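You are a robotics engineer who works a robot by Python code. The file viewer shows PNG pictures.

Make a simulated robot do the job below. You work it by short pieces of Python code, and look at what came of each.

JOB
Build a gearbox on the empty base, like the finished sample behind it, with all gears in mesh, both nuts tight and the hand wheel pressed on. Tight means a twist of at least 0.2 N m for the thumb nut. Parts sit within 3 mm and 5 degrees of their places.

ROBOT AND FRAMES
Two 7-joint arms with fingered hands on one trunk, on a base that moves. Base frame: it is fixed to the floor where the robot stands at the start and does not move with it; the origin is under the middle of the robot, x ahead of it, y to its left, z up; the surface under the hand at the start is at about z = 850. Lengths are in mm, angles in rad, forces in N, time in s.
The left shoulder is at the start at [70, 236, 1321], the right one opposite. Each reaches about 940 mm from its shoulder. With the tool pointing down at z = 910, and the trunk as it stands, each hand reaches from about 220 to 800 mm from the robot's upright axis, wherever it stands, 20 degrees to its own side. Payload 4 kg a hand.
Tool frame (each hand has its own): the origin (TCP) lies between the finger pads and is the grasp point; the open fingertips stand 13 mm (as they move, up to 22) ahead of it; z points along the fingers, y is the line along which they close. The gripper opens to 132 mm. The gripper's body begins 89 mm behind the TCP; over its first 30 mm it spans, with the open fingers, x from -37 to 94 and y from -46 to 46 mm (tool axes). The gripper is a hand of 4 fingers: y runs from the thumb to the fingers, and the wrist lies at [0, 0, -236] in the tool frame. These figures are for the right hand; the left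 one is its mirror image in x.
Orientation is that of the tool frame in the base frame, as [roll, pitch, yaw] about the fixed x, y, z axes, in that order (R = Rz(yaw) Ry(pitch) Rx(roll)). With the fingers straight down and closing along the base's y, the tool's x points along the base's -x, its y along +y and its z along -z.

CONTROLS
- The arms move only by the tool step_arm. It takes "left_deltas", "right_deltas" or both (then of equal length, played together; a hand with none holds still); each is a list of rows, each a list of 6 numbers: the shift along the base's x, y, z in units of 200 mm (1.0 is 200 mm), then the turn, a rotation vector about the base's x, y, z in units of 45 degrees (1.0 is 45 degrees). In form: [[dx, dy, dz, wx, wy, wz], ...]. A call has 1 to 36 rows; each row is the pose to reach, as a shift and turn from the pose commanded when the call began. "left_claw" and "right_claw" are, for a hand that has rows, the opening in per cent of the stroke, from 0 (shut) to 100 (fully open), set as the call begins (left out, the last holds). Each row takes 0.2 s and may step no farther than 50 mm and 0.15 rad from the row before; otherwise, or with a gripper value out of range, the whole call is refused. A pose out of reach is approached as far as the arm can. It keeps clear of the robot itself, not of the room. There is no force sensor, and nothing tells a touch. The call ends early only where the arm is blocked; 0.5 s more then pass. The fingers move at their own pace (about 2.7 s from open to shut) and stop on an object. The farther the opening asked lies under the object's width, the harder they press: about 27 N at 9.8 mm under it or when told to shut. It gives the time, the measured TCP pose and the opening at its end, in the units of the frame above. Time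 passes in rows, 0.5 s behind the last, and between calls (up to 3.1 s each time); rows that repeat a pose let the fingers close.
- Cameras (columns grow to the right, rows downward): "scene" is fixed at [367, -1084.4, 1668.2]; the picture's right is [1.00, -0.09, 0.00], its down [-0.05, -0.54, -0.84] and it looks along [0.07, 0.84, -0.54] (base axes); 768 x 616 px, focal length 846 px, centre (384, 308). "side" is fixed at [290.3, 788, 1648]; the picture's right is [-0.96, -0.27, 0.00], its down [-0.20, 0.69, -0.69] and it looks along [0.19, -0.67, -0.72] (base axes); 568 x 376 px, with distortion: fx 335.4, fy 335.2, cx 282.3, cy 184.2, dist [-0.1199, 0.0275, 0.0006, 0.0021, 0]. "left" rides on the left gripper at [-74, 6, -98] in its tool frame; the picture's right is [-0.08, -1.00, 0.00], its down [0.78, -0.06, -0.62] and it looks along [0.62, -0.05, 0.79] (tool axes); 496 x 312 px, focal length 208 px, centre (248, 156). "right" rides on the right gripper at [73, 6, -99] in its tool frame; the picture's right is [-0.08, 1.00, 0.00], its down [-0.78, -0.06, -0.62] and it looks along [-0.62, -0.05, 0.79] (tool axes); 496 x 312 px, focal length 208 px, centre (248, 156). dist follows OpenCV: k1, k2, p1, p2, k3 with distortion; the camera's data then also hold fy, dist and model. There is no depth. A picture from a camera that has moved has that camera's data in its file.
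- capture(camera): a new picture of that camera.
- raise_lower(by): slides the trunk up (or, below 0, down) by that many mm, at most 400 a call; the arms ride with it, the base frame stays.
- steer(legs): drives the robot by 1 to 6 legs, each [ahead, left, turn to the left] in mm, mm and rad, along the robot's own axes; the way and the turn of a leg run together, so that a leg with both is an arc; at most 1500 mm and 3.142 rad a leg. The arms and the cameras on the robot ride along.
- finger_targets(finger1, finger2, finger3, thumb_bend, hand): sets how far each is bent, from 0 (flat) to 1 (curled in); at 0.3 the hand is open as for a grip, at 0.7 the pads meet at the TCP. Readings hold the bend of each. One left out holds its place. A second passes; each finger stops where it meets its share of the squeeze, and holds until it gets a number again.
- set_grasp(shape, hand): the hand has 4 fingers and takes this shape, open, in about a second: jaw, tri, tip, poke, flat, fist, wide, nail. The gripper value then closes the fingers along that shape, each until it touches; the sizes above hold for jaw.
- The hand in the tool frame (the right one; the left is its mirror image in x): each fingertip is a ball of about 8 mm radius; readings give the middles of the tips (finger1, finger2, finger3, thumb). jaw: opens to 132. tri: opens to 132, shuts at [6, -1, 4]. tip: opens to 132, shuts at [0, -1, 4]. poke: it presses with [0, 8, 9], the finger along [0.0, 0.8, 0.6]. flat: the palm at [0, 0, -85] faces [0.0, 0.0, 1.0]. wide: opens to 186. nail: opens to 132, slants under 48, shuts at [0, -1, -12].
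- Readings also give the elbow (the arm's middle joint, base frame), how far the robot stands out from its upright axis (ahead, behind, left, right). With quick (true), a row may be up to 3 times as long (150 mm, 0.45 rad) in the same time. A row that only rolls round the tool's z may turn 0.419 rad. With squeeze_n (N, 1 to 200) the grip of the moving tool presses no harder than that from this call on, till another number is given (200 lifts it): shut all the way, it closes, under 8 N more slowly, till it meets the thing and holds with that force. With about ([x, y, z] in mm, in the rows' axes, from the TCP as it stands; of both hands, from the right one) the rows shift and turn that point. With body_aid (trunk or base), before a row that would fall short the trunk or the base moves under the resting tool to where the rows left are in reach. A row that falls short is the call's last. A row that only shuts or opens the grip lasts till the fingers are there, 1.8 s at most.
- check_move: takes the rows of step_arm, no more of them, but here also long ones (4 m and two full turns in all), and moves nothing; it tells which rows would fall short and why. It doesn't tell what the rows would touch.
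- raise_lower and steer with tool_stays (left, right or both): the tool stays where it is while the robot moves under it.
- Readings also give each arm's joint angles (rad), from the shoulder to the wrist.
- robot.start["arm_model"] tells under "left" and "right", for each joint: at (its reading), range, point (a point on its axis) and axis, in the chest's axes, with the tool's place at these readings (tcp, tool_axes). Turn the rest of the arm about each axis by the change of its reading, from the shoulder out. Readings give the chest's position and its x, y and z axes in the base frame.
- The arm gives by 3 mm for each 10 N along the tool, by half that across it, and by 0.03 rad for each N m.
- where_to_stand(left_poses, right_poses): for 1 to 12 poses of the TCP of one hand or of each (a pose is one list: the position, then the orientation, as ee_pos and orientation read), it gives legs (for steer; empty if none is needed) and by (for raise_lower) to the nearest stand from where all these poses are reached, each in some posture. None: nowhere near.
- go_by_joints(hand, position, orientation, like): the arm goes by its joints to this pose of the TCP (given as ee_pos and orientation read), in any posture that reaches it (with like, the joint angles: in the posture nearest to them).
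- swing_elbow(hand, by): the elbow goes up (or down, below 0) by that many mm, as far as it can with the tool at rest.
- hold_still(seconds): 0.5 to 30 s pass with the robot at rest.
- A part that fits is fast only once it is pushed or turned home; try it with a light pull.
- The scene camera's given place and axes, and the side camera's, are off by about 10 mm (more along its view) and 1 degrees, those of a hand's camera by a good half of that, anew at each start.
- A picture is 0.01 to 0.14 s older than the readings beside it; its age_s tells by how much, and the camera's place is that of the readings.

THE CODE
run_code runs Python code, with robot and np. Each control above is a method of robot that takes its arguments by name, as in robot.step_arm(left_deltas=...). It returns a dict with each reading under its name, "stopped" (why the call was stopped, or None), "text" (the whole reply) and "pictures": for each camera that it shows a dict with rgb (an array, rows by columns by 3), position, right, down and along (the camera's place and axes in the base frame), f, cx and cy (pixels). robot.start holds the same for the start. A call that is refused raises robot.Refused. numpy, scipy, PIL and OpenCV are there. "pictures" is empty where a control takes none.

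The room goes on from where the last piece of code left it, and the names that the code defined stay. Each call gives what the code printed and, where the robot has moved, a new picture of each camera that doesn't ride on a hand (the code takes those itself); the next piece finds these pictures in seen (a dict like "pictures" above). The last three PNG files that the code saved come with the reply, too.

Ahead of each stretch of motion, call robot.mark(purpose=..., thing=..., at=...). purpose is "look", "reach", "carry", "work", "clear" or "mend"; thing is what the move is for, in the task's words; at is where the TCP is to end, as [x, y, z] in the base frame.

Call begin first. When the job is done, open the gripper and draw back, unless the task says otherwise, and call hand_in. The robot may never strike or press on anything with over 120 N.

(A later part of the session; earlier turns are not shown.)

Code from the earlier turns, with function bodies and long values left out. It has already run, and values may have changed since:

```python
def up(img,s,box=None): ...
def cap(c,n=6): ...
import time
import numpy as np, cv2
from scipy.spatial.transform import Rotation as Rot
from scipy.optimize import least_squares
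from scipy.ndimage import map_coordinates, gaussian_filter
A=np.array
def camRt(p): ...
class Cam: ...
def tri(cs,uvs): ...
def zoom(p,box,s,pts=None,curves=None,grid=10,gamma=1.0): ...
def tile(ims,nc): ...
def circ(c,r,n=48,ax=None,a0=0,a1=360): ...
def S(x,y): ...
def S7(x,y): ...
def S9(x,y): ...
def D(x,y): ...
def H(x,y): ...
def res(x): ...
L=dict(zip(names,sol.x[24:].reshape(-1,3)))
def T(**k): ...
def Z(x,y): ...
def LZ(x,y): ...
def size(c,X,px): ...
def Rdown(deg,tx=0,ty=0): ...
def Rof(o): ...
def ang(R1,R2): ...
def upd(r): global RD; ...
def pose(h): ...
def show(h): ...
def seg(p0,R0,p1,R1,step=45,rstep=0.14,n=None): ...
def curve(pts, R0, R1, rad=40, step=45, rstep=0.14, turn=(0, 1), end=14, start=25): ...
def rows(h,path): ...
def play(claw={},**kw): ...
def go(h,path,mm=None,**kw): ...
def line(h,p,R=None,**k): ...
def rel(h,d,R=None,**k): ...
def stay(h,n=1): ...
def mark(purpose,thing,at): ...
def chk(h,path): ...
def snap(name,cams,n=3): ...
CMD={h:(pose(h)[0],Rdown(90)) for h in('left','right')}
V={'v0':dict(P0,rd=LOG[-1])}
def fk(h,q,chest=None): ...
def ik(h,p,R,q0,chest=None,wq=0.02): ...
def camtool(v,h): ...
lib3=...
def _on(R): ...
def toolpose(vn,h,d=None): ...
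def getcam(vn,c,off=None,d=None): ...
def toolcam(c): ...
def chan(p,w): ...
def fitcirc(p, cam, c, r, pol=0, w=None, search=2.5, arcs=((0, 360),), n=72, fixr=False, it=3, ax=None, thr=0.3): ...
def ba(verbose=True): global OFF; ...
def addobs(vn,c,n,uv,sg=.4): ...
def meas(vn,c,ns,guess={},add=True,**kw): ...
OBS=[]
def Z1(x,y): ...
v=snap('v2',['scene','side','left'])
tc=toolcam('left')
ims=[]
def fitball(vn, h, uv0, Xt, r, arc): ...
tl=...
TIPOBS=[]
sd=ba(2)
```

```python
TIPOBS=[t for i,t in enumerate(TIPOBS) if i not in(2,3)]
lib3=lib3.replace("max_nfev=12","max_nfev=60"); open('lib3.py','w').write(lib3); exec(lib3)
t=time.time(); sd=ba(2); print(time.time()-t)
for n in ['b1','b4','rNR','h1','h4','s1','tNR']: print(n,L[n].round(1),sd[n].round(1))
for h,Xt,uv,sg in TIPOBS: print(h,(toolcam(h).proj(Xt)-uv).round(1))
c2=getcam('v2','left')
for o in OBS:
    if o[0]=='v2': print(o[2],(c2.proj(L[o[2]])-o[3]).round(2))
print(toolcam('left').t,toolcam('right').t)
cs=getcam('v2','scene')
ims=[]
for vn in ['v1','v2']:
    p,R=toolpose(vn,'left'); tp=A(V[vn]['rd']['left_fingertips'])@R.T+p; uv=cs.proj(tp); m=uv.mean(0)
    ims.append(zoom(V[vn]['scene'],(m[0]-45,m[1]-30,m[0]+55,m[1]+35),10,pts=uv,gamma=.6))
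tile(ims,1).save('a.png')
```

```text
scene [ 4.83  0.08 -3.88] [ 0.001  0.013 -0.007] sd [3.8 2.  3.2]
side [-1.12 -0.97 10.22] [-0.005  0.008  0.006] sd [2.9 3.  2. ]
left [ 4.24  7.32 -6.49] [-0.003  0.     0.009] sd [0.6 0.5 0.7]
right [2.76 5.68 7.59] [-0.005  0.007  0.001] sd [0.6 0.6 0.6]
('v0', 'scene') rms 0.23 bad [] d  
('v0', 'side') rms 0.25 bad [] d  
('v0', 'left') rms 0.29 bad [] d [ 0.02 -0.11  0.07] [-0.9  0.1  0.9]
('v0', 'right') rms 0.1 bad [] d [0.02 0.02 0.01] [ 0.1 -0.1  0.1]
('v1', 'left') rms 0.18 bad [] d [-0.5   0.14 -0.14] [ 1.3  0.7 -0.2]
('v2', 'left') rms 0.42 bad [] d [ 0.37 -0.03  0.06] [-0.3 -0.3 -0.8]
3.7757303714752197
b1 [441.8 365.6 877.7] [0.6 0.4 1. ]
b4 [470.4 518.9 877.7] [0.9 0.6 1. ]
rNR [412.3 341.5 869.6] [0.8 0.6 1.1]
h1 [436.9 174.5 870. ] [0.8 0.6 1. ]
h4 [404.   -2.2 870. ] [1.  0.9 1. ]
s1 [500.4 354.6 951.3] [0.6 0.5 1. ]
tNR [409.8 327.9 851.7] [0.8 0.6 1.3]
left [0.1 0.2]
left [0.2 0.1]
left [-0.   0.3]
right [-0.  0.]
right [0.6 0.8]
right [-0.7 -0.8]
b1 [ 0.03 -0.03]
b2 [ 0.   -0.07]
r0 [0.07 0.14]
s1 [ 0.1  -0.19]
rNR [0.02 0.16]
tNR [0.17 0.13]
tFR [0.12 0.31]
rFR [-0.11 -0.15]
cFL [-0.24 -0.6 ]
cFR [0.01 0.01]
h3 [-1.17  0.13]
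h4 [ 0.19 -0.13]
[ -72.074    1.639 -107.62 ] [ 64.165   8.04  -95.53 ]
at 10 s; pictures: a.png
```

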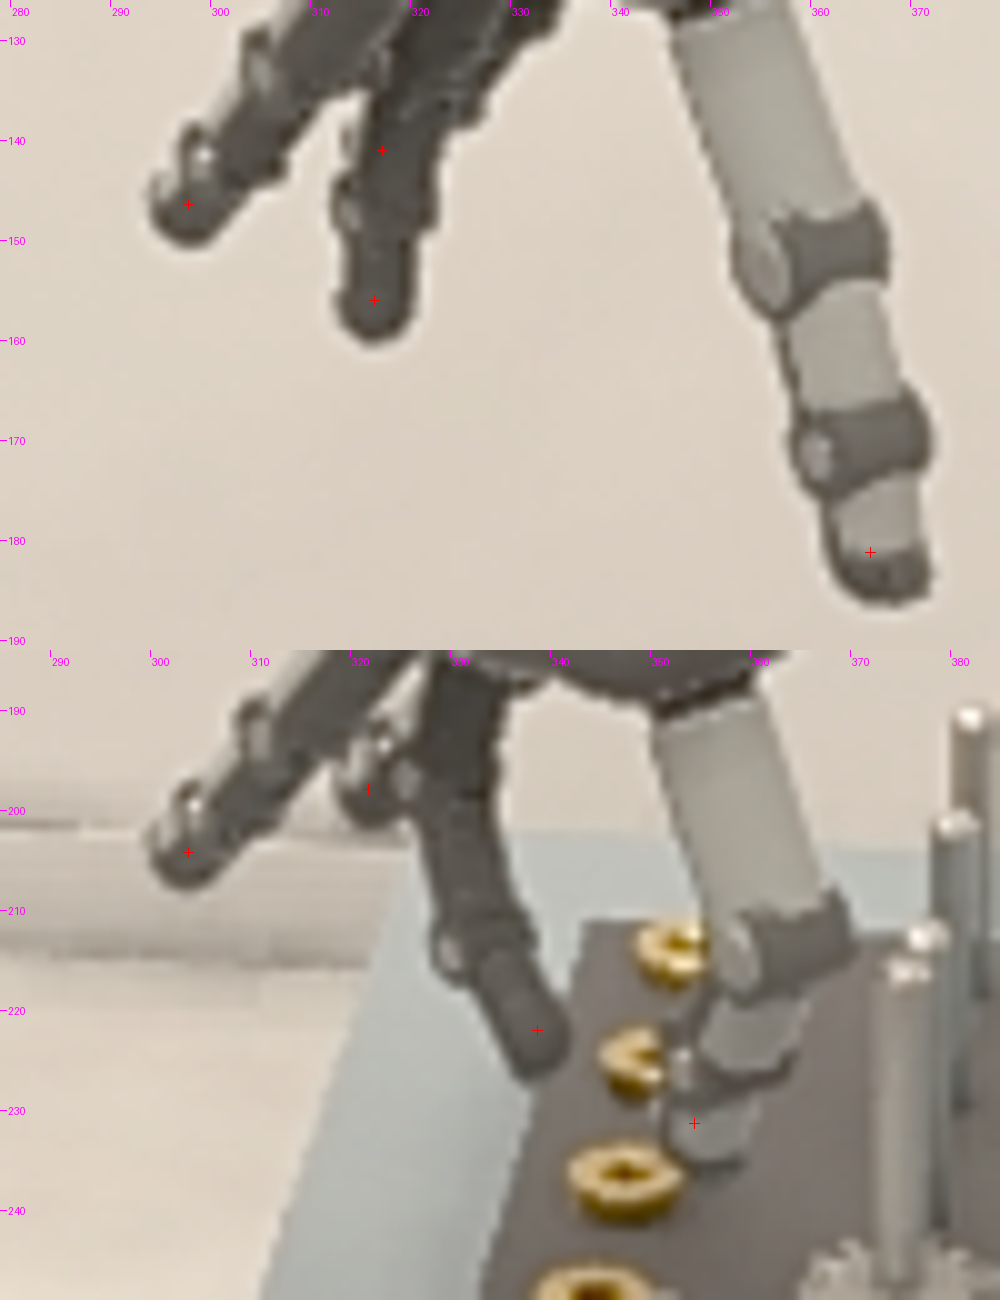

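```python
def tipsv(vn,h,quiet=True):
    tc=toolcam(h); out=[]
    tp=A(V[vn]['rd'][h+'_fingertips'])
    for Xt,r_,arc in [(tp[1],7.8,(-70,60)),(tp[3],9.1,(150,250))]:
        if h=='right': arc=(180-arc[1],180-arc[0])
        uv=fitball(vn,h,tc.proj(Xt),Xt,r_,arc); d=tc.ray(uv); out.append(tc.t+d*(-tc.t[0]/d[0]))
    return A(out)
print(tipsv('v2','left'))
for n in L: print(n,L[n].round(1),end='; ')
```

```text
v2 left uv [210.2 134. ] pred [212.8 136.7] r 7.66 mad 0.1
v2 left uv [290.2 138.6] pred [288.6 139.6] r 9.13 mad 0.1
[[  0.     19.833   4.59 ]
 [  0.    -31.462   4.511]]
h1 [436.9 174.5 870. ]; h2 [427.3 122.9 870. ]; h3 [416.5  64.  870. ]; h4 [404.   -2.2 870. ]; cNL [401.4 257.  870. ]; cFL [500.1 238.8 870. ]; cFR [438.3 -94.6 870. ]; cNR [340.5 -78.  870. ]; r0 [574.5 205.1 869.9]; r1 [564.5 150.7 869.9]; r2 [554.9  99.  869.9]; r3 [544.   40.  869.9]; r4 [531.6 -26.4 869.9]; r5 [519.7 -90.3 869.9]; b1 [441.8 365.6 877.7]; b2 [451.3 416.7 877.7]; b3 [460.8 468.1 877.7]; b4 [470.4 518.9 877.7]; s1 [500.4 354.6 951.3]; s2 [510.6 406.2 932.6]; s3 [519.9 457.4 932.6]; s4 [529.1 508.  932.6]; orange [ 570.7 -313.   871.8]; postR [ 542.1 -194.1  906.1]; nutR [ 695.1 -199.5  865.9]; nutL [608.4 525.9 865.9]; postL [701.8 361.4 906.1]; blue [813.2 287.7 873.4]; spS [570.1 326.8 862. ]; spL [ 335.3 -263.9  872.9]; wheel [ 330.4 -143.7  865.2]; studL [446.5 227.5 949. ]; studR [391.7 -66.6 949. ]; studLb [446.7 227.8 870.7]; studRb [392.1 -66.7 871.4]; smpNutR [ 681.5 -121.2 1009.2]; smpNutL [ 736.3  173.5 1009.5]; smpS4 [693.4 -57.  997.1]; smpS3 [705.8   9.7 997.1]; smpC [ 628.7 -131.9  930. ]; rNR [412.3 341.5 869.6]; rFR [525.3 321.  869.6]; rNL [450.3 548.1 869.6]; rFL [562.2 528.8 869.6]; tNR [409.8 327.9 851.7]; tFR [522.8 307.2 851.9]; pin [501.4 354.7 883.8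];
at 10 s; pictures: none, as the robot has not moved
```

```python
R=Rdown(125); g=L['b1']-R@A([0,-4.5,0]); g[2]=884
go('left',curve([CMD['left'][0],g+[0,0,22],g],R,R,rad=15,step=16,end=5,start=12))
v=snap('v3',['scene','left'])
f=meas('v3','left',['b1','b2'],add=False)
print(tipsv('v3','left'))
p,Rm=toolpose('v3','left'); print('b1 in tool',Rm.T@(f['b1']['c']-p))
zoom(v['left'],(170,70,330,190),8,curves=[f['b1']['pts']]).save('a.png')
zoom(v['scene'],(300,200,400,280),10,gamma=.7).save('b.png')
```

```text
t 10.9 left [437.8 370.5 884.2] cmd [439.23 369.31 884.  ] err [-1.4  1.2  0.2] rot err [-0.001  0.004  0.001] gap 36.2 stop None
   tips [[-22.4, 101.9, -11.5], [-0.1, 25.6, 5.4], [22.5, 100.9, -11.4], [-0.1, -28.6, 3.8]] bend [0.02, 0.59, 0.02, 0.59] q [1.73, 1.108, -2.178, 1.93, -1.11, -0.093, -1.752]
v3 left b1 uv [249.2 134.6] d [-1.21  0.81] r 10.77 mad 0.07 72
v3 left b2 uv [186.   71.3] d [-1.18  0.62] r 10.77 mad 0.1 72
v3 left uv [198.7 131.5] pred [201.2 132.6] r 9.22 mad 0.25
v3 left uv [290.3 138.6] pred [286.  138.8] r 12.24 mad 0.19
[[  0.     27.442   6.733]
 [  0.    -31.549   4.451]]
b1 in tool [ 0.016 -4.949  6.475]
at 11 s; pictures: scene, side, a.png, b.png
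```

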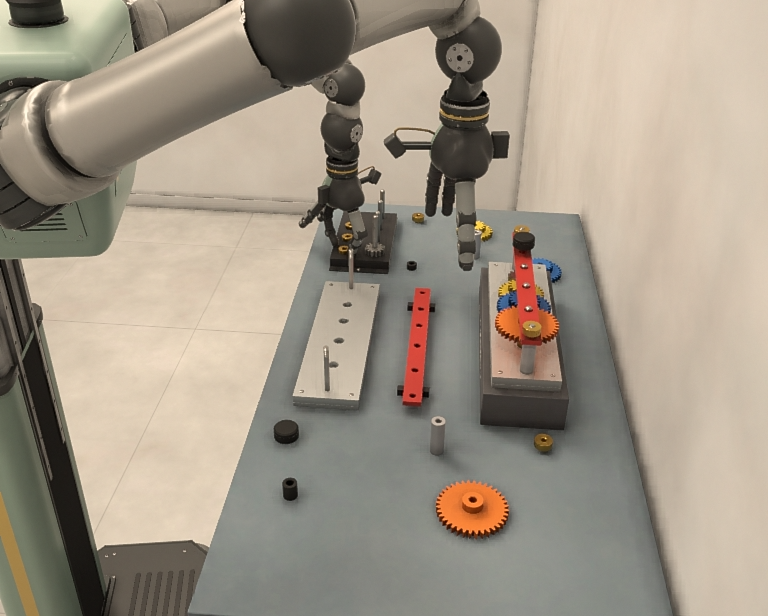

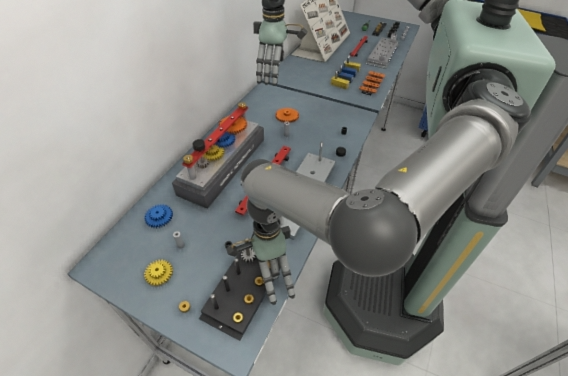

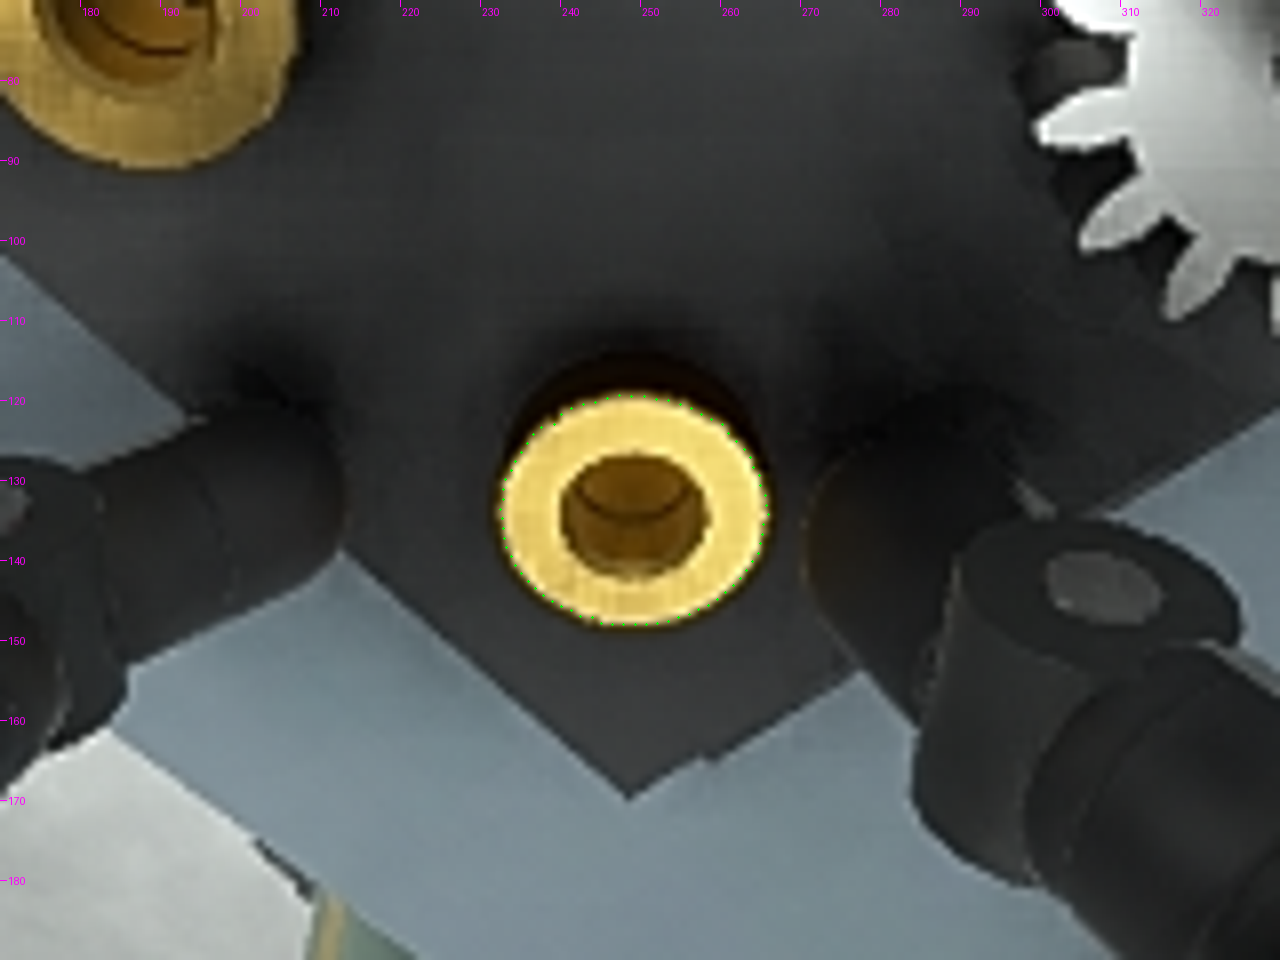

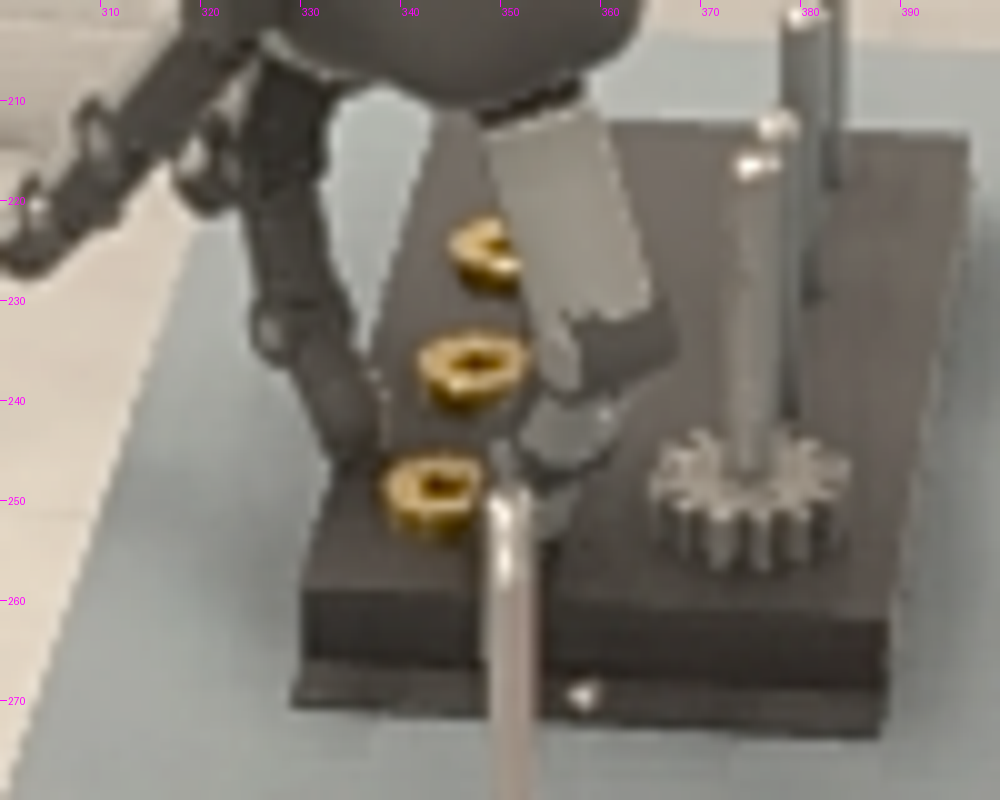

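```python
old=V['v3']['left']
p=cap('left',2); print(p['age_s'],old['age_s'],p['position'],old['position'])
V['v3']['left']=p
f=meas('v3','left',['b1','b2'],add=False)
r=robot.capture(camera='left'); print(r['taken'])
print(RD['text'])
```

```text
0.029 0.029 [496.9 418.3 982.6] [496.9 418.3 982.6]
v3 left b1 uv [249.2 134.6] d [-1.2   0.81] r 10.78 mad 0.08 72
v3 left b2 uv [186.   71.3] d [-1.16  0.62] r 10.77 mad 0.1 72

time: 10.9
left_ee_pos: [437.8, 370.5, 884.2]
left_orientation: [3.14, -0.004, -2.53]
left_finger_gap: 36.2
left_shape: tip
left_bend: [0.02, 0.59, 0.02, 0.59]
left_fingertips: [[-22.4, 101.9, -11.5], [-0.1, 25.6, 5.4], [22.5, 100.9, -11.4], [-0.1, -28.6, 3.8]]
left_joint angles: [1.73, 1.108, -2.178, 1.93, -1.11, -0.093, -1.752]
left_elbow: [250.1, 533.8, 1327.9]
right_ee_pos: [563.8, -116.6, 1160.8]
right_orientation: [-3.139, -0.001, 3.141]
right_finger_gap: 131.9
right_shape: jaw
right_bend: [0.3, 0.3, 0.3, 0.3]
right_fingertips: [[23.0, 74.4, 5.4], [0.3, 73.7, 4.5], [-23.1, 72.9, 5.0], [0.7, -75.3, 4.9]]
right_joint angles: [2.107, 0.365, -1.911, 1.532, -1.459, 0.499, 1.112]
right_elbow: [361.9, -330.6, 1479.9]
left joints allow a turn about the tool's z of: [1.222, -4.712]
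trunk travel left (down, up): [-800.0, 140.0]
robot x, y, heading: [-1.1, -0.6, 0.0]
stands out: [616.0, 288.0, 617.0, 408.0]
chest position: [3.6, 0.5, 1317.3]
chest axes: [[1.0, 0.0, -0.0037], [0.0, 1.0, -0.0011], [0.0037, 0.0011, 1.0]]
at 11 s; pictures: none, as the robot has not moved
```

```python
f=meas('v3','left',['b1','b2'])
addobs('v3','left','rNR',(170+629/8,70+800/8),.4)
sd=ba(2)
for n in ['b1','b4','rNR','h1','h4','s1','tNR']: print(n,L[n].round(1),sd[n].round(1))
go('left',stay('left'),mm=0,squeeze_n=12)
v=snap('v4',['left'])
zoom(v['left'],(170,70,330,190),6).save('a.png')
```

```text
v3 left b1 uv [249.2 134.6] d [-1.2   0.81] r 10.78 mad 0.08 72
v3 left b2 uv [186.   71.3] d [-1.16  0.62] r 10.77 mad 0.1 72
scene [ 5.17  0.23 -4.31] [ 0.001  0.013 -0.007] sd [3.8 2.  3.1]
side [-1.12 -1.26  9.77] [-0.006  0.008  0.005] sd [2.9 3.  2. ]
left [ 4.54  7.18 -6.64] [-0.004 -0.001  0.007] sd [0.6 0.5 0.7]
right [2.82 5.79 7.67] [-0.003  0.007  0.001] sd [0.6 0.6 0.6]
('v0', 'scene') rms 0.23 bad [] d  
('v0', 'side') rms 0.26 bad [] d  
('v0', 'left') rms 0.29 bad [] d [ 0.02 -0.12  0.11] [-1.5  0.2  0.9]
('v0', 'right') rms 0.11 bad [] d [ 0.01  0.04 -0.01] [ 0.1 -0.1  0.1]
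('v1', 'left') rms 0.18 bad [] d [-0.7   0.27 -0.1 ] [ 1.4  0.8 -0.2]
('v2', 'left') rms 0.44 bad [] d [-0.04  0.18  0.03] [-0.1 -0.2 -0.9]
('v3', 'left') rms 0.18 bad [] d [ 0.67 -0.41 -0.03] [-0.  -0.1  0.1]
b1 [441.3 365.8 877.5] [0.6 0.4 0.9]
b4 [469.9 519.2 877.5] [0.8 0.6 0.9]
rNR [411.6 341.8 869.5] [0.7 0.5 1. ]
h1 [436.5 174.5 869.8] [0.7 0.6 0.9]
h4 [403.6  -2.1 869.8] [0.9 0.8 0.9]
s1 [500.2 354.7 951.2] [0.6 0.5 0.9]
tNR [409.3 328.  851.6] [0.8 0.6 1.2]
t 11.6 left [437.8 370.1 884.3] cmd [439.23 369.31 884.  ] err [-1.4  0.8  0.3] rot err [-0.002  0.004  0.001] gap 24.7 stop None
   tips [[-22.1, 99.8, -10.2], [0.5, 19.2, 4.7], [23.4, 99.5, -9.8], [0.0, -22.9, 3.1]] bend [0.02, 0.63, 0.02, 0.62] q [1.73, 1.11, -2.178, 1.932, -1.11, -0.093, -1.752]
at 12 s; pictures: scene, side, a.png
```

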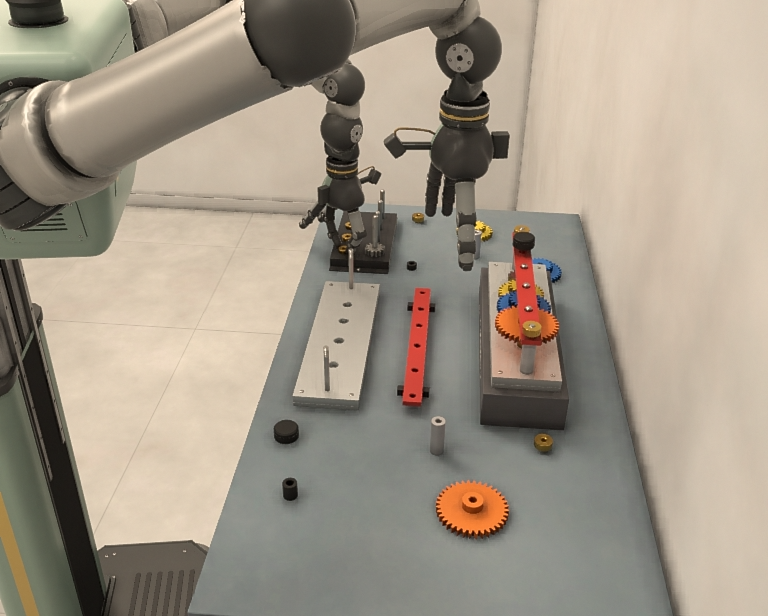

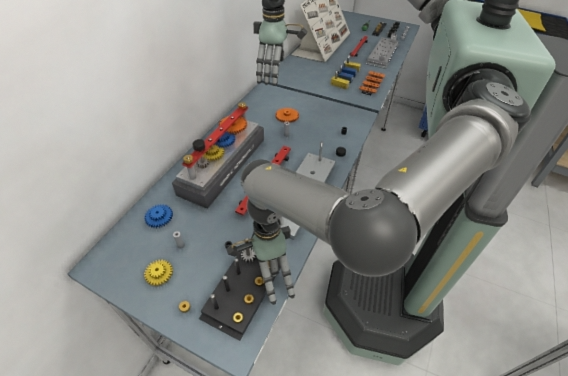

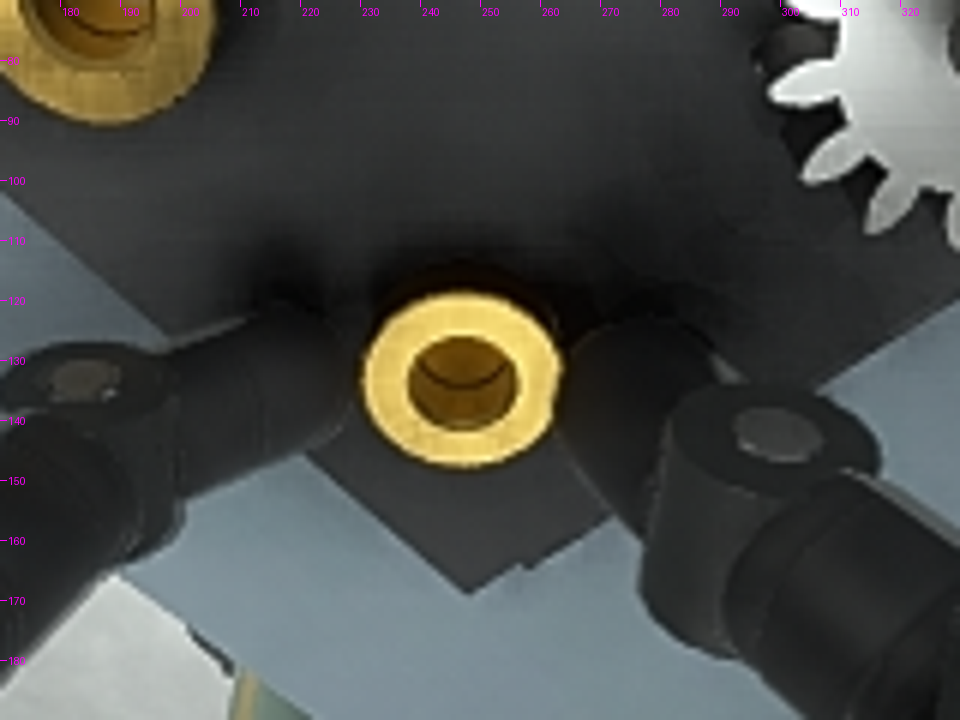

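```python
mark('carry','first bushing',[404,-2,884])
p0,R=CMD['left']
go('left',[(p0+[0,0,z],R) for z in (0.3,4,11,20,32,46)])
v=snap('v5',['scene','left'],4)
zoom(v['left'],(190,80,310,180),8,gamma=.7).save('a.png')
zoom(v['scene'],(310,190,390,265),12,gamma=.7).save('b.png')
```

```text
t 13.6 left [439.1 369.8 930.9] cmd [439.23 369.31 930.  ] err [-0.1  0.5  0.9] rot err [-0.001  0.002  0.001] gap 14.1 stop None
   tips [[-22.8, 84.8, 1.7], [0.2, 5.2, 1.9], [22.6, 85.6, 1.0], [-0.5, -16.7, 2.4]] bend [0.19, 0.72, 0.19, 0.64] q [1.82, 1.15, -2.129, 1.991, -1.229, -0.042, -1.724]
at 14 s; pictures: scene, side, a.png, b.png
```

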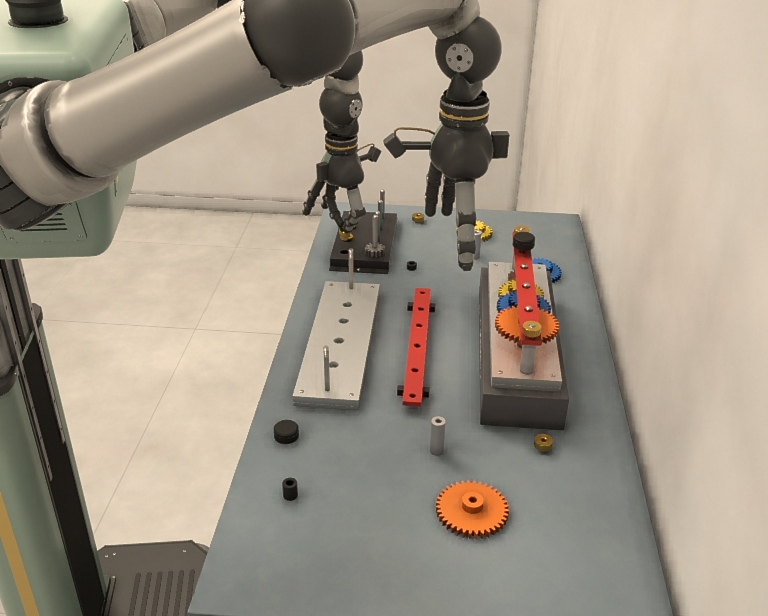

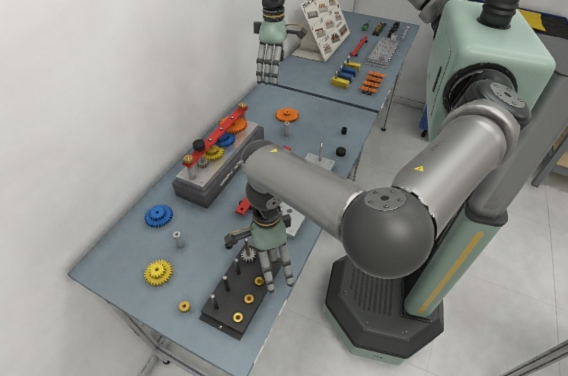

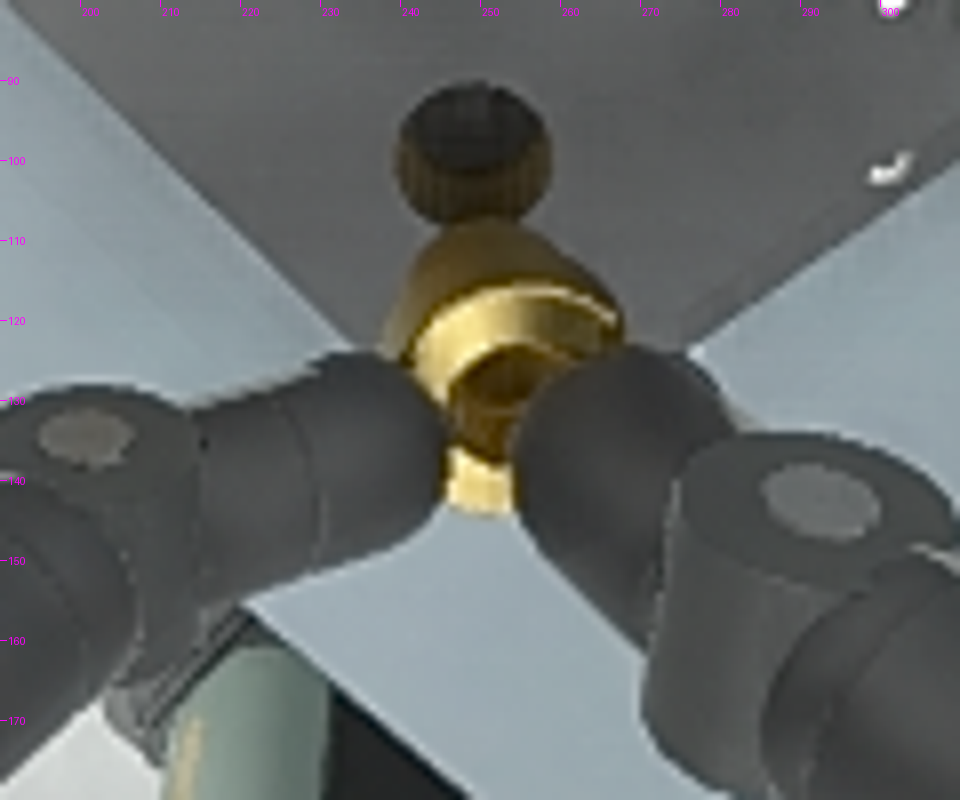

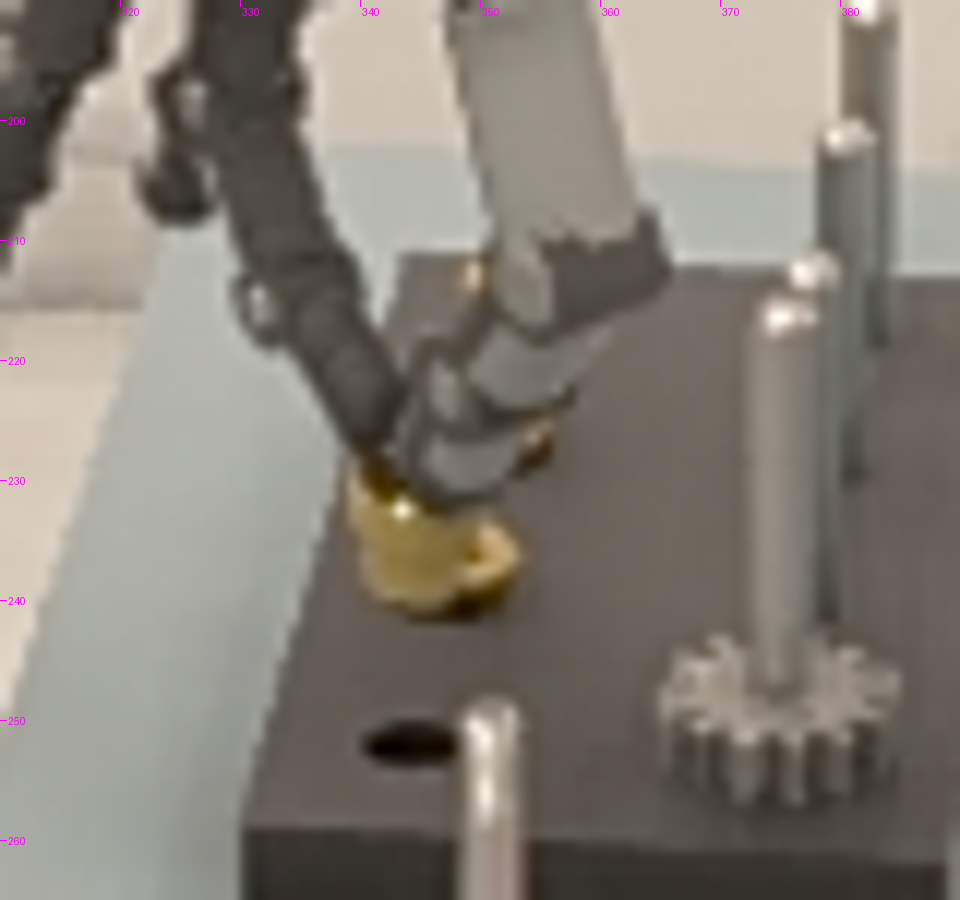

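```python
v=snap('v6',['scene','left','side'],2)
zoom(v['left'],(0,0,496,312),3,gamma=.7).save('a.png')
zoom(v['scene'],(310,190,390,265),12,gamma=.7).save('b.png')
```

```text
at 14 s; pictures: a.png, b.png
```

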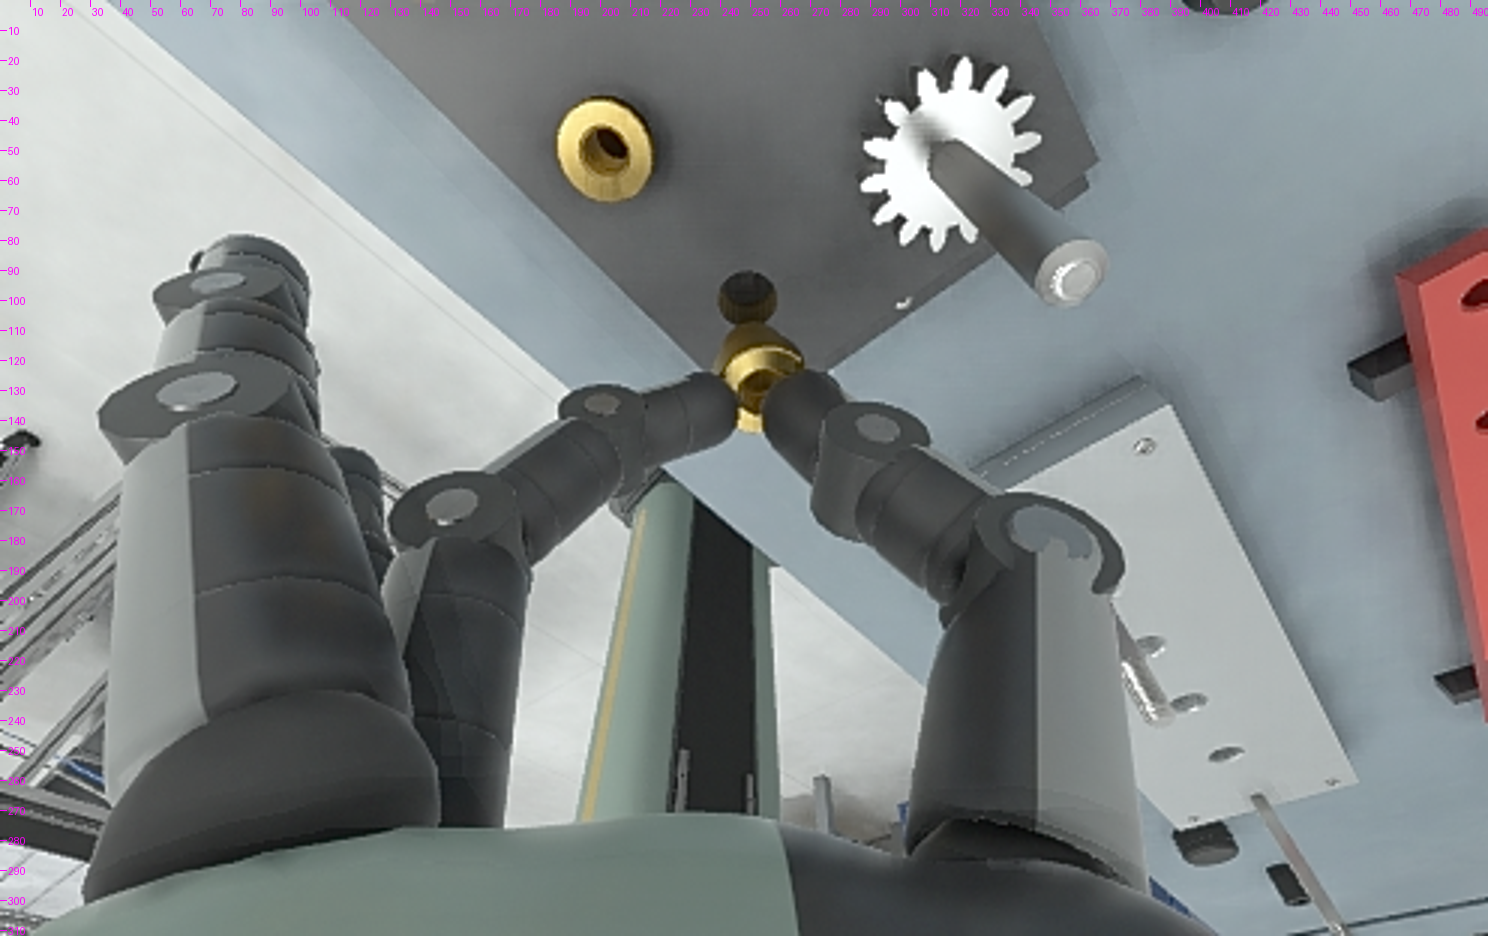

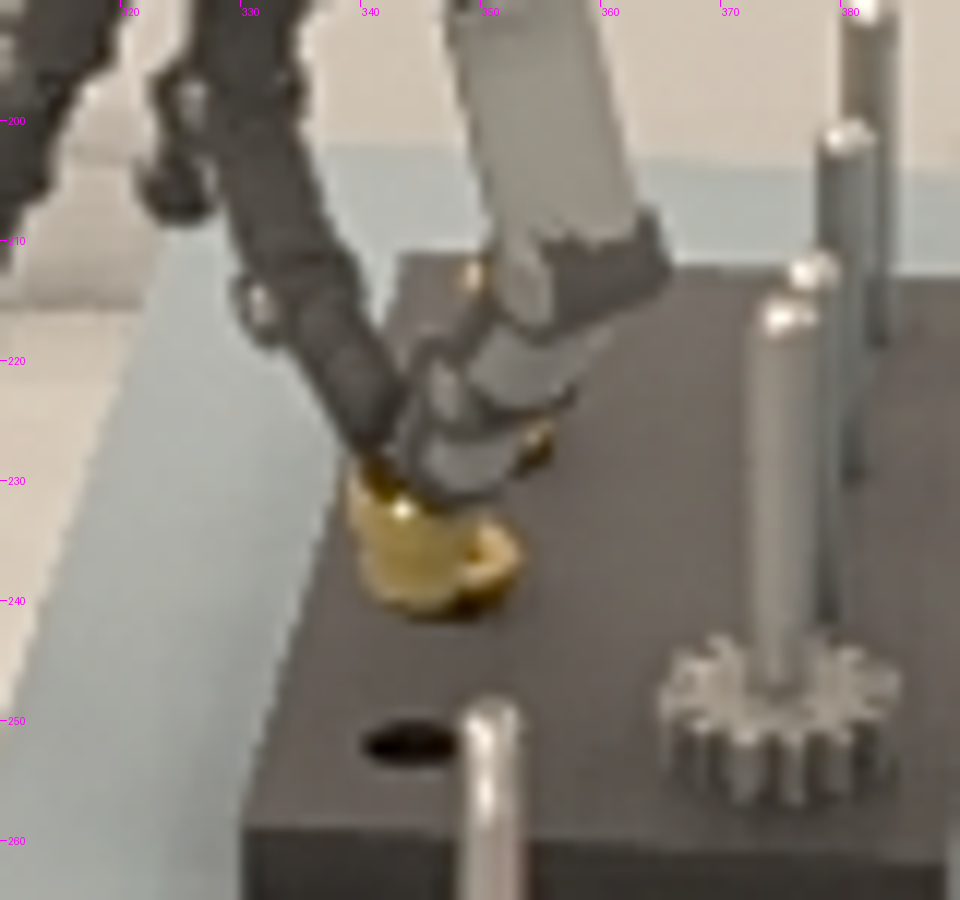

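```python
V['v6']['left']=cap('left',8); V['v6']['scene']=cap('scene',8)
tc=toolcam('left'); p=V['v6']['left']
zoom(p,(225,95,285,150),20,gamma=.6,grid=5).save('a.png')
d=np.abs(V['v6']['scene']['f32']-V['v0']['scene']['f32']).max(2)
tile([zoom(V['v6']['scene'],(332,220,362,258),22,gamma=.7,grid=5),zoom(V['v0']['scene'],(332,220,362,258),22,gamma=.7,grid=5)],2).save('b.png')
```

```text
at 14 s; pictures: a.png, b.png
```

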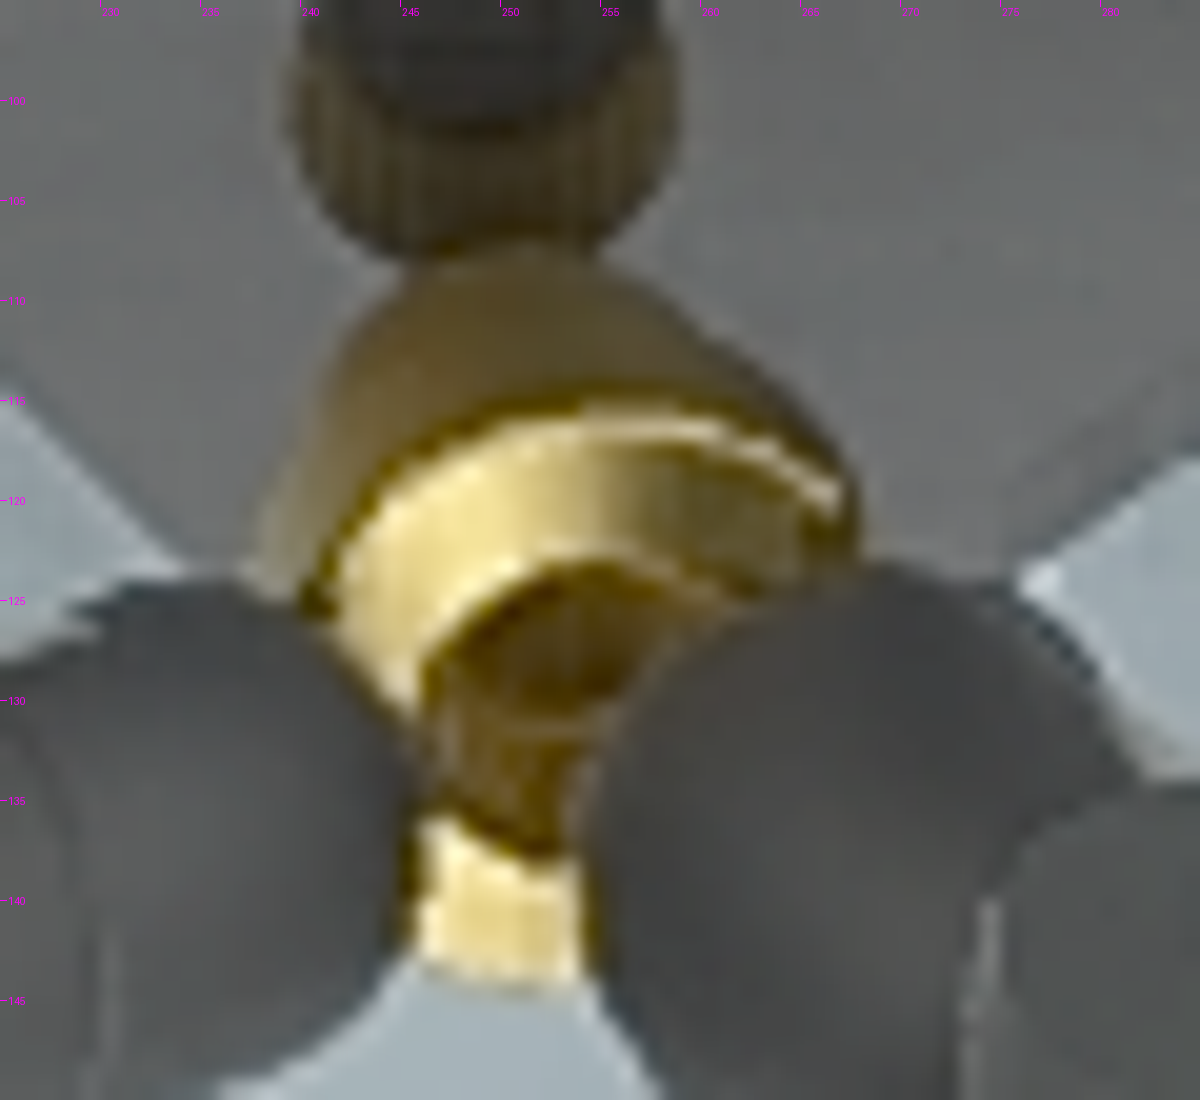

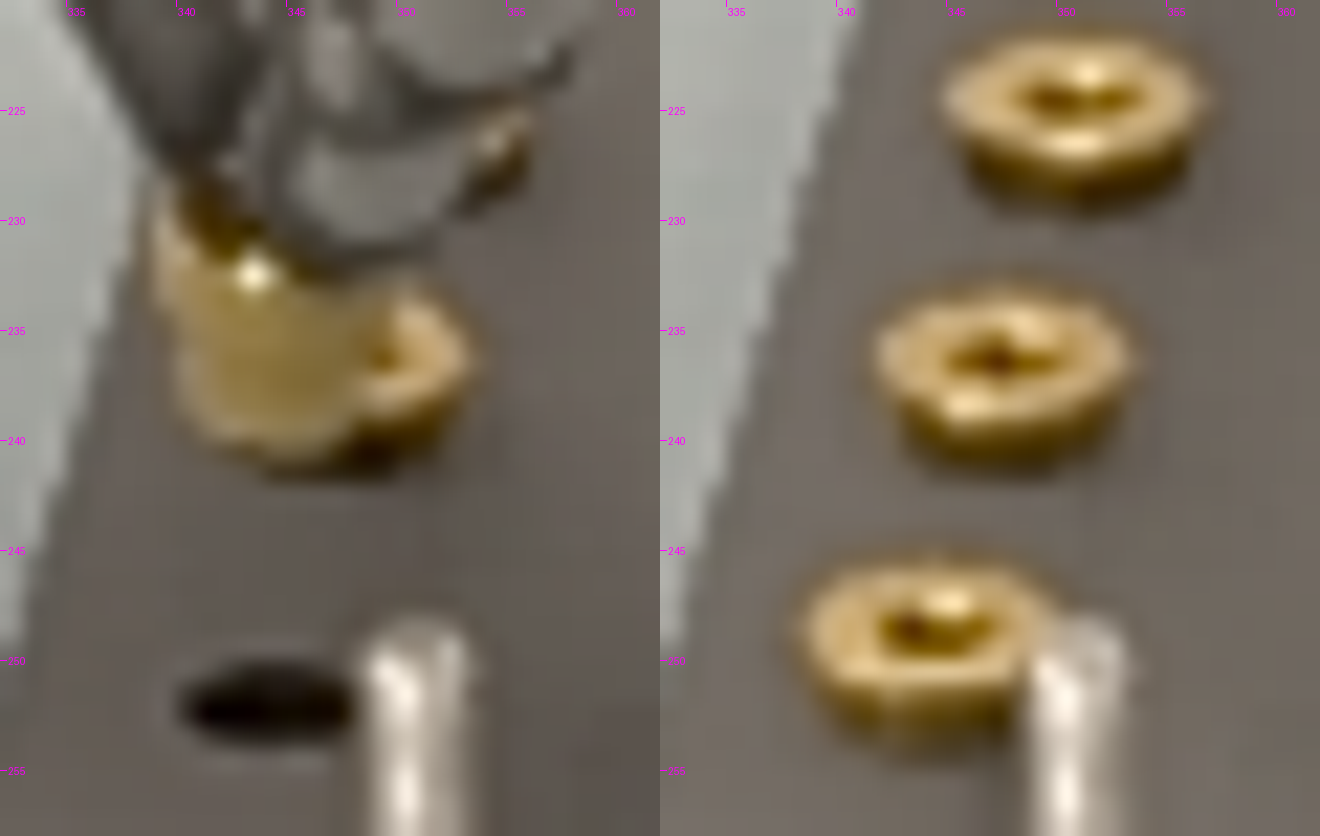

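```python
lib4=r'''
from scipy.spatial import ConvexHull
def sdpoly(poly,q):
    h=ConvexHull(poly); return (q@h.equations[:,:2].T+h.equations[:,2]).max(1)
def axof(t): a=A([t[0],t[1],1.]); return a/np.linalg.norm(a)
def silh(cam,top,ax,segs,q):
    return np.min([sdpoly(cam.proj(np.r_[circ(top-ax*s0,r0,64,ax),circ(top-ax*s1,r1,64,ax)]),q) for s0,r0,s1,r1 in segs],0)
def ring(cam,c,r,ax,q): return sdpoly(cam.proj(circ(c,r,96,ax)),q)
'''
open('lib4.py','w').write(lib4); exec(lib4)
HZ=lambda l:A(l)/20+[225,95]; SZ=lambda l:A(l)/22+[332,220]
qt=HZ([(310,590),(350,515),(420,455),(520,412),(620,402),(720,418),(800,455),(850,505),(430,968),(500,985),(570,988)])
qb=HZ([(425,700),(460,635),(520,585),(600,560),(680,578),(720,600),(470,835),(540,857)])
qs=HZ([(330,370),(360,305),(420,265),(520,240),(600,255),(670,300),(255,540),(290,470),(720,345),(800,405),(850,475)])
q2=SZ([(152,230),(155,290),(178,350),(185,400),(230,440),(290,452),(340,430),(365,380)])
cl=getcam('v6','left'); cs=getcam('v6','scene')
def f(x):
    ax=axof(x[3:5]); sg=[(0,10.9,8,10.9),(8,8,8+x[5],8)]
    return np.r_[ring(cl,x[:3],10.9,ax,qt),ring(cl,x[:3],x[6],ax,qb),silh(cl,x[:3],ax,sg,qs),silh(cs,x[:3],ax,sg,q2)]
so=least_squares(f,[441,366,920,0,0,12,5.5],loss='soft_l1',f_scale=.4); x=so.x; print(x,so.fun.round(1))
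ax=axof(x[3:5]); p,Rm=toolpose('v6','left')
print('top in tool',Rm.T@(x[:3]-p),'axis in tool',Rm.T@ax,'bottom',Rm.T@(x[:3]-ax*(8+x[5])-p),x[:3]-ax*(8+x[5]))
cv=lambda cam:[cam.proj(circ(x[:3]-ax*s,r,48,ax)) for s,r in[(0,10.9),(0,x[6]),(8,10.9),(8+x[5],8)]]
tile([zoom(V['v6']['left'],(225,95,285,150),12,gamma=.6,grid=5,curves=cv(cl)),zoom(V['v6']['scene'],(332,220,362,258),17,gamma=.7,grid=5,curves=cv(cs))],2).save('a.png')
```

```text
[444.704 363.194 920.483   0.119  -0.062  12.329   5.583] [-0.5  0.1  0.3  0.3  0.2  0.1  0.2 -0.1  0.1 -0.1 -0.2  0.1 -0.2 -0.2 -0.  -0.1  0.1  0.5  0.1 -0.7  0.2  0.1  0.3  0.2  0.2 -0.1 -0.3 -0.3 -0.3  0.   1.1  0.8  0.7
  0.1 -0.1 -0.2 -0.8 -0.4]
top in tool [-0.816 -8.633 10.411] axis in tool [-0.059 -0.118 -0.991] bottom [ 0.383 -6.241 30.562] [442.309 364.45  900.335]
at 14 s; pictures: a.png
```

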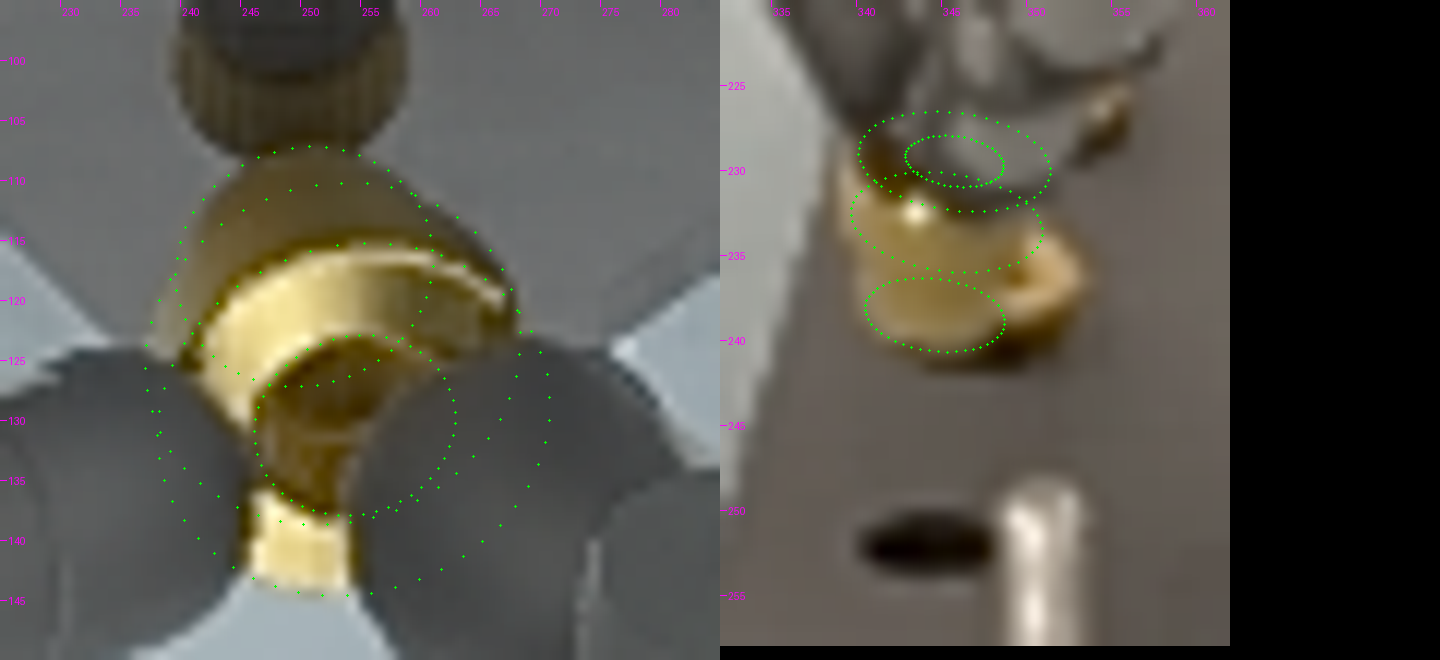

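```python
def upright(ax_t,yaw):
    R=Rdown(yaw); a=R@ax_t; v=np.cross(a,[0,0,1]); return Rot.from_rotvec(v/np.linalg.norm(v)*np.arccos(a[2])).as_matrix()@R
ax_t=Rm.T@ax; bot_t=Rm.T@(x[:3]-ax*(8+x[5])-p); top_t=Rm.T@(x[:3]-p)
R1=upright(ax_t,145); tgt=L['h2']+[0,0,8]-R1@bot_t; print(tgt)
mark('carry','first bushing',tgt-[0,0,20])
p0,R0=CMD['left']
pth=curve([p0,[p0[0],p0[1],1010],[tgt[0],tgt[1],1010],tgt],R0,R1,rad=60,step=30,turn=(.15,.8),start=10,end=8)
print(len(pth),chk('left',pth))
go('left',pth)
v=snap('v7',['scene','left'],5)
zoom(v['left'],(0,0,496,312),3,gamma=.8,grid=20).save('a.png')
zoom(v['scene'],(310,270,380,350),13,gamma=.8,grid=5).save('b.png')
```

```text
[418.031 127.482 907.385]
15 every row is in reach
left fingertips at the last pose, as now bent (base frame): [[362.0, 195.0, 898.0], [414.0, 130.0, 905.0], [336.0, 157.0, 895.0], [432.0, 118.0, 907.0]]
t 17.4 left [417.7 126.7 906.7] cmd [418.03 127.48 907.39] err [-0.3 -0.8 -0.7] rot err [-0.     0.003 -0.001] gap 14.1 stop None
   tips [[-23.2, 79.1, 3.0], [0.2, 5.2, 1.9], [22.9, 79.3, 3.1], [-0.5, -16.7, 2.4]] bend [0.26, 0.72, 0.26, 0.64] q [1.669, 0.543, -2.044, 2.166, -1.148, -0.293, -0.616]
at 17 s; pictures: scene, side, a.png, b.png
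```

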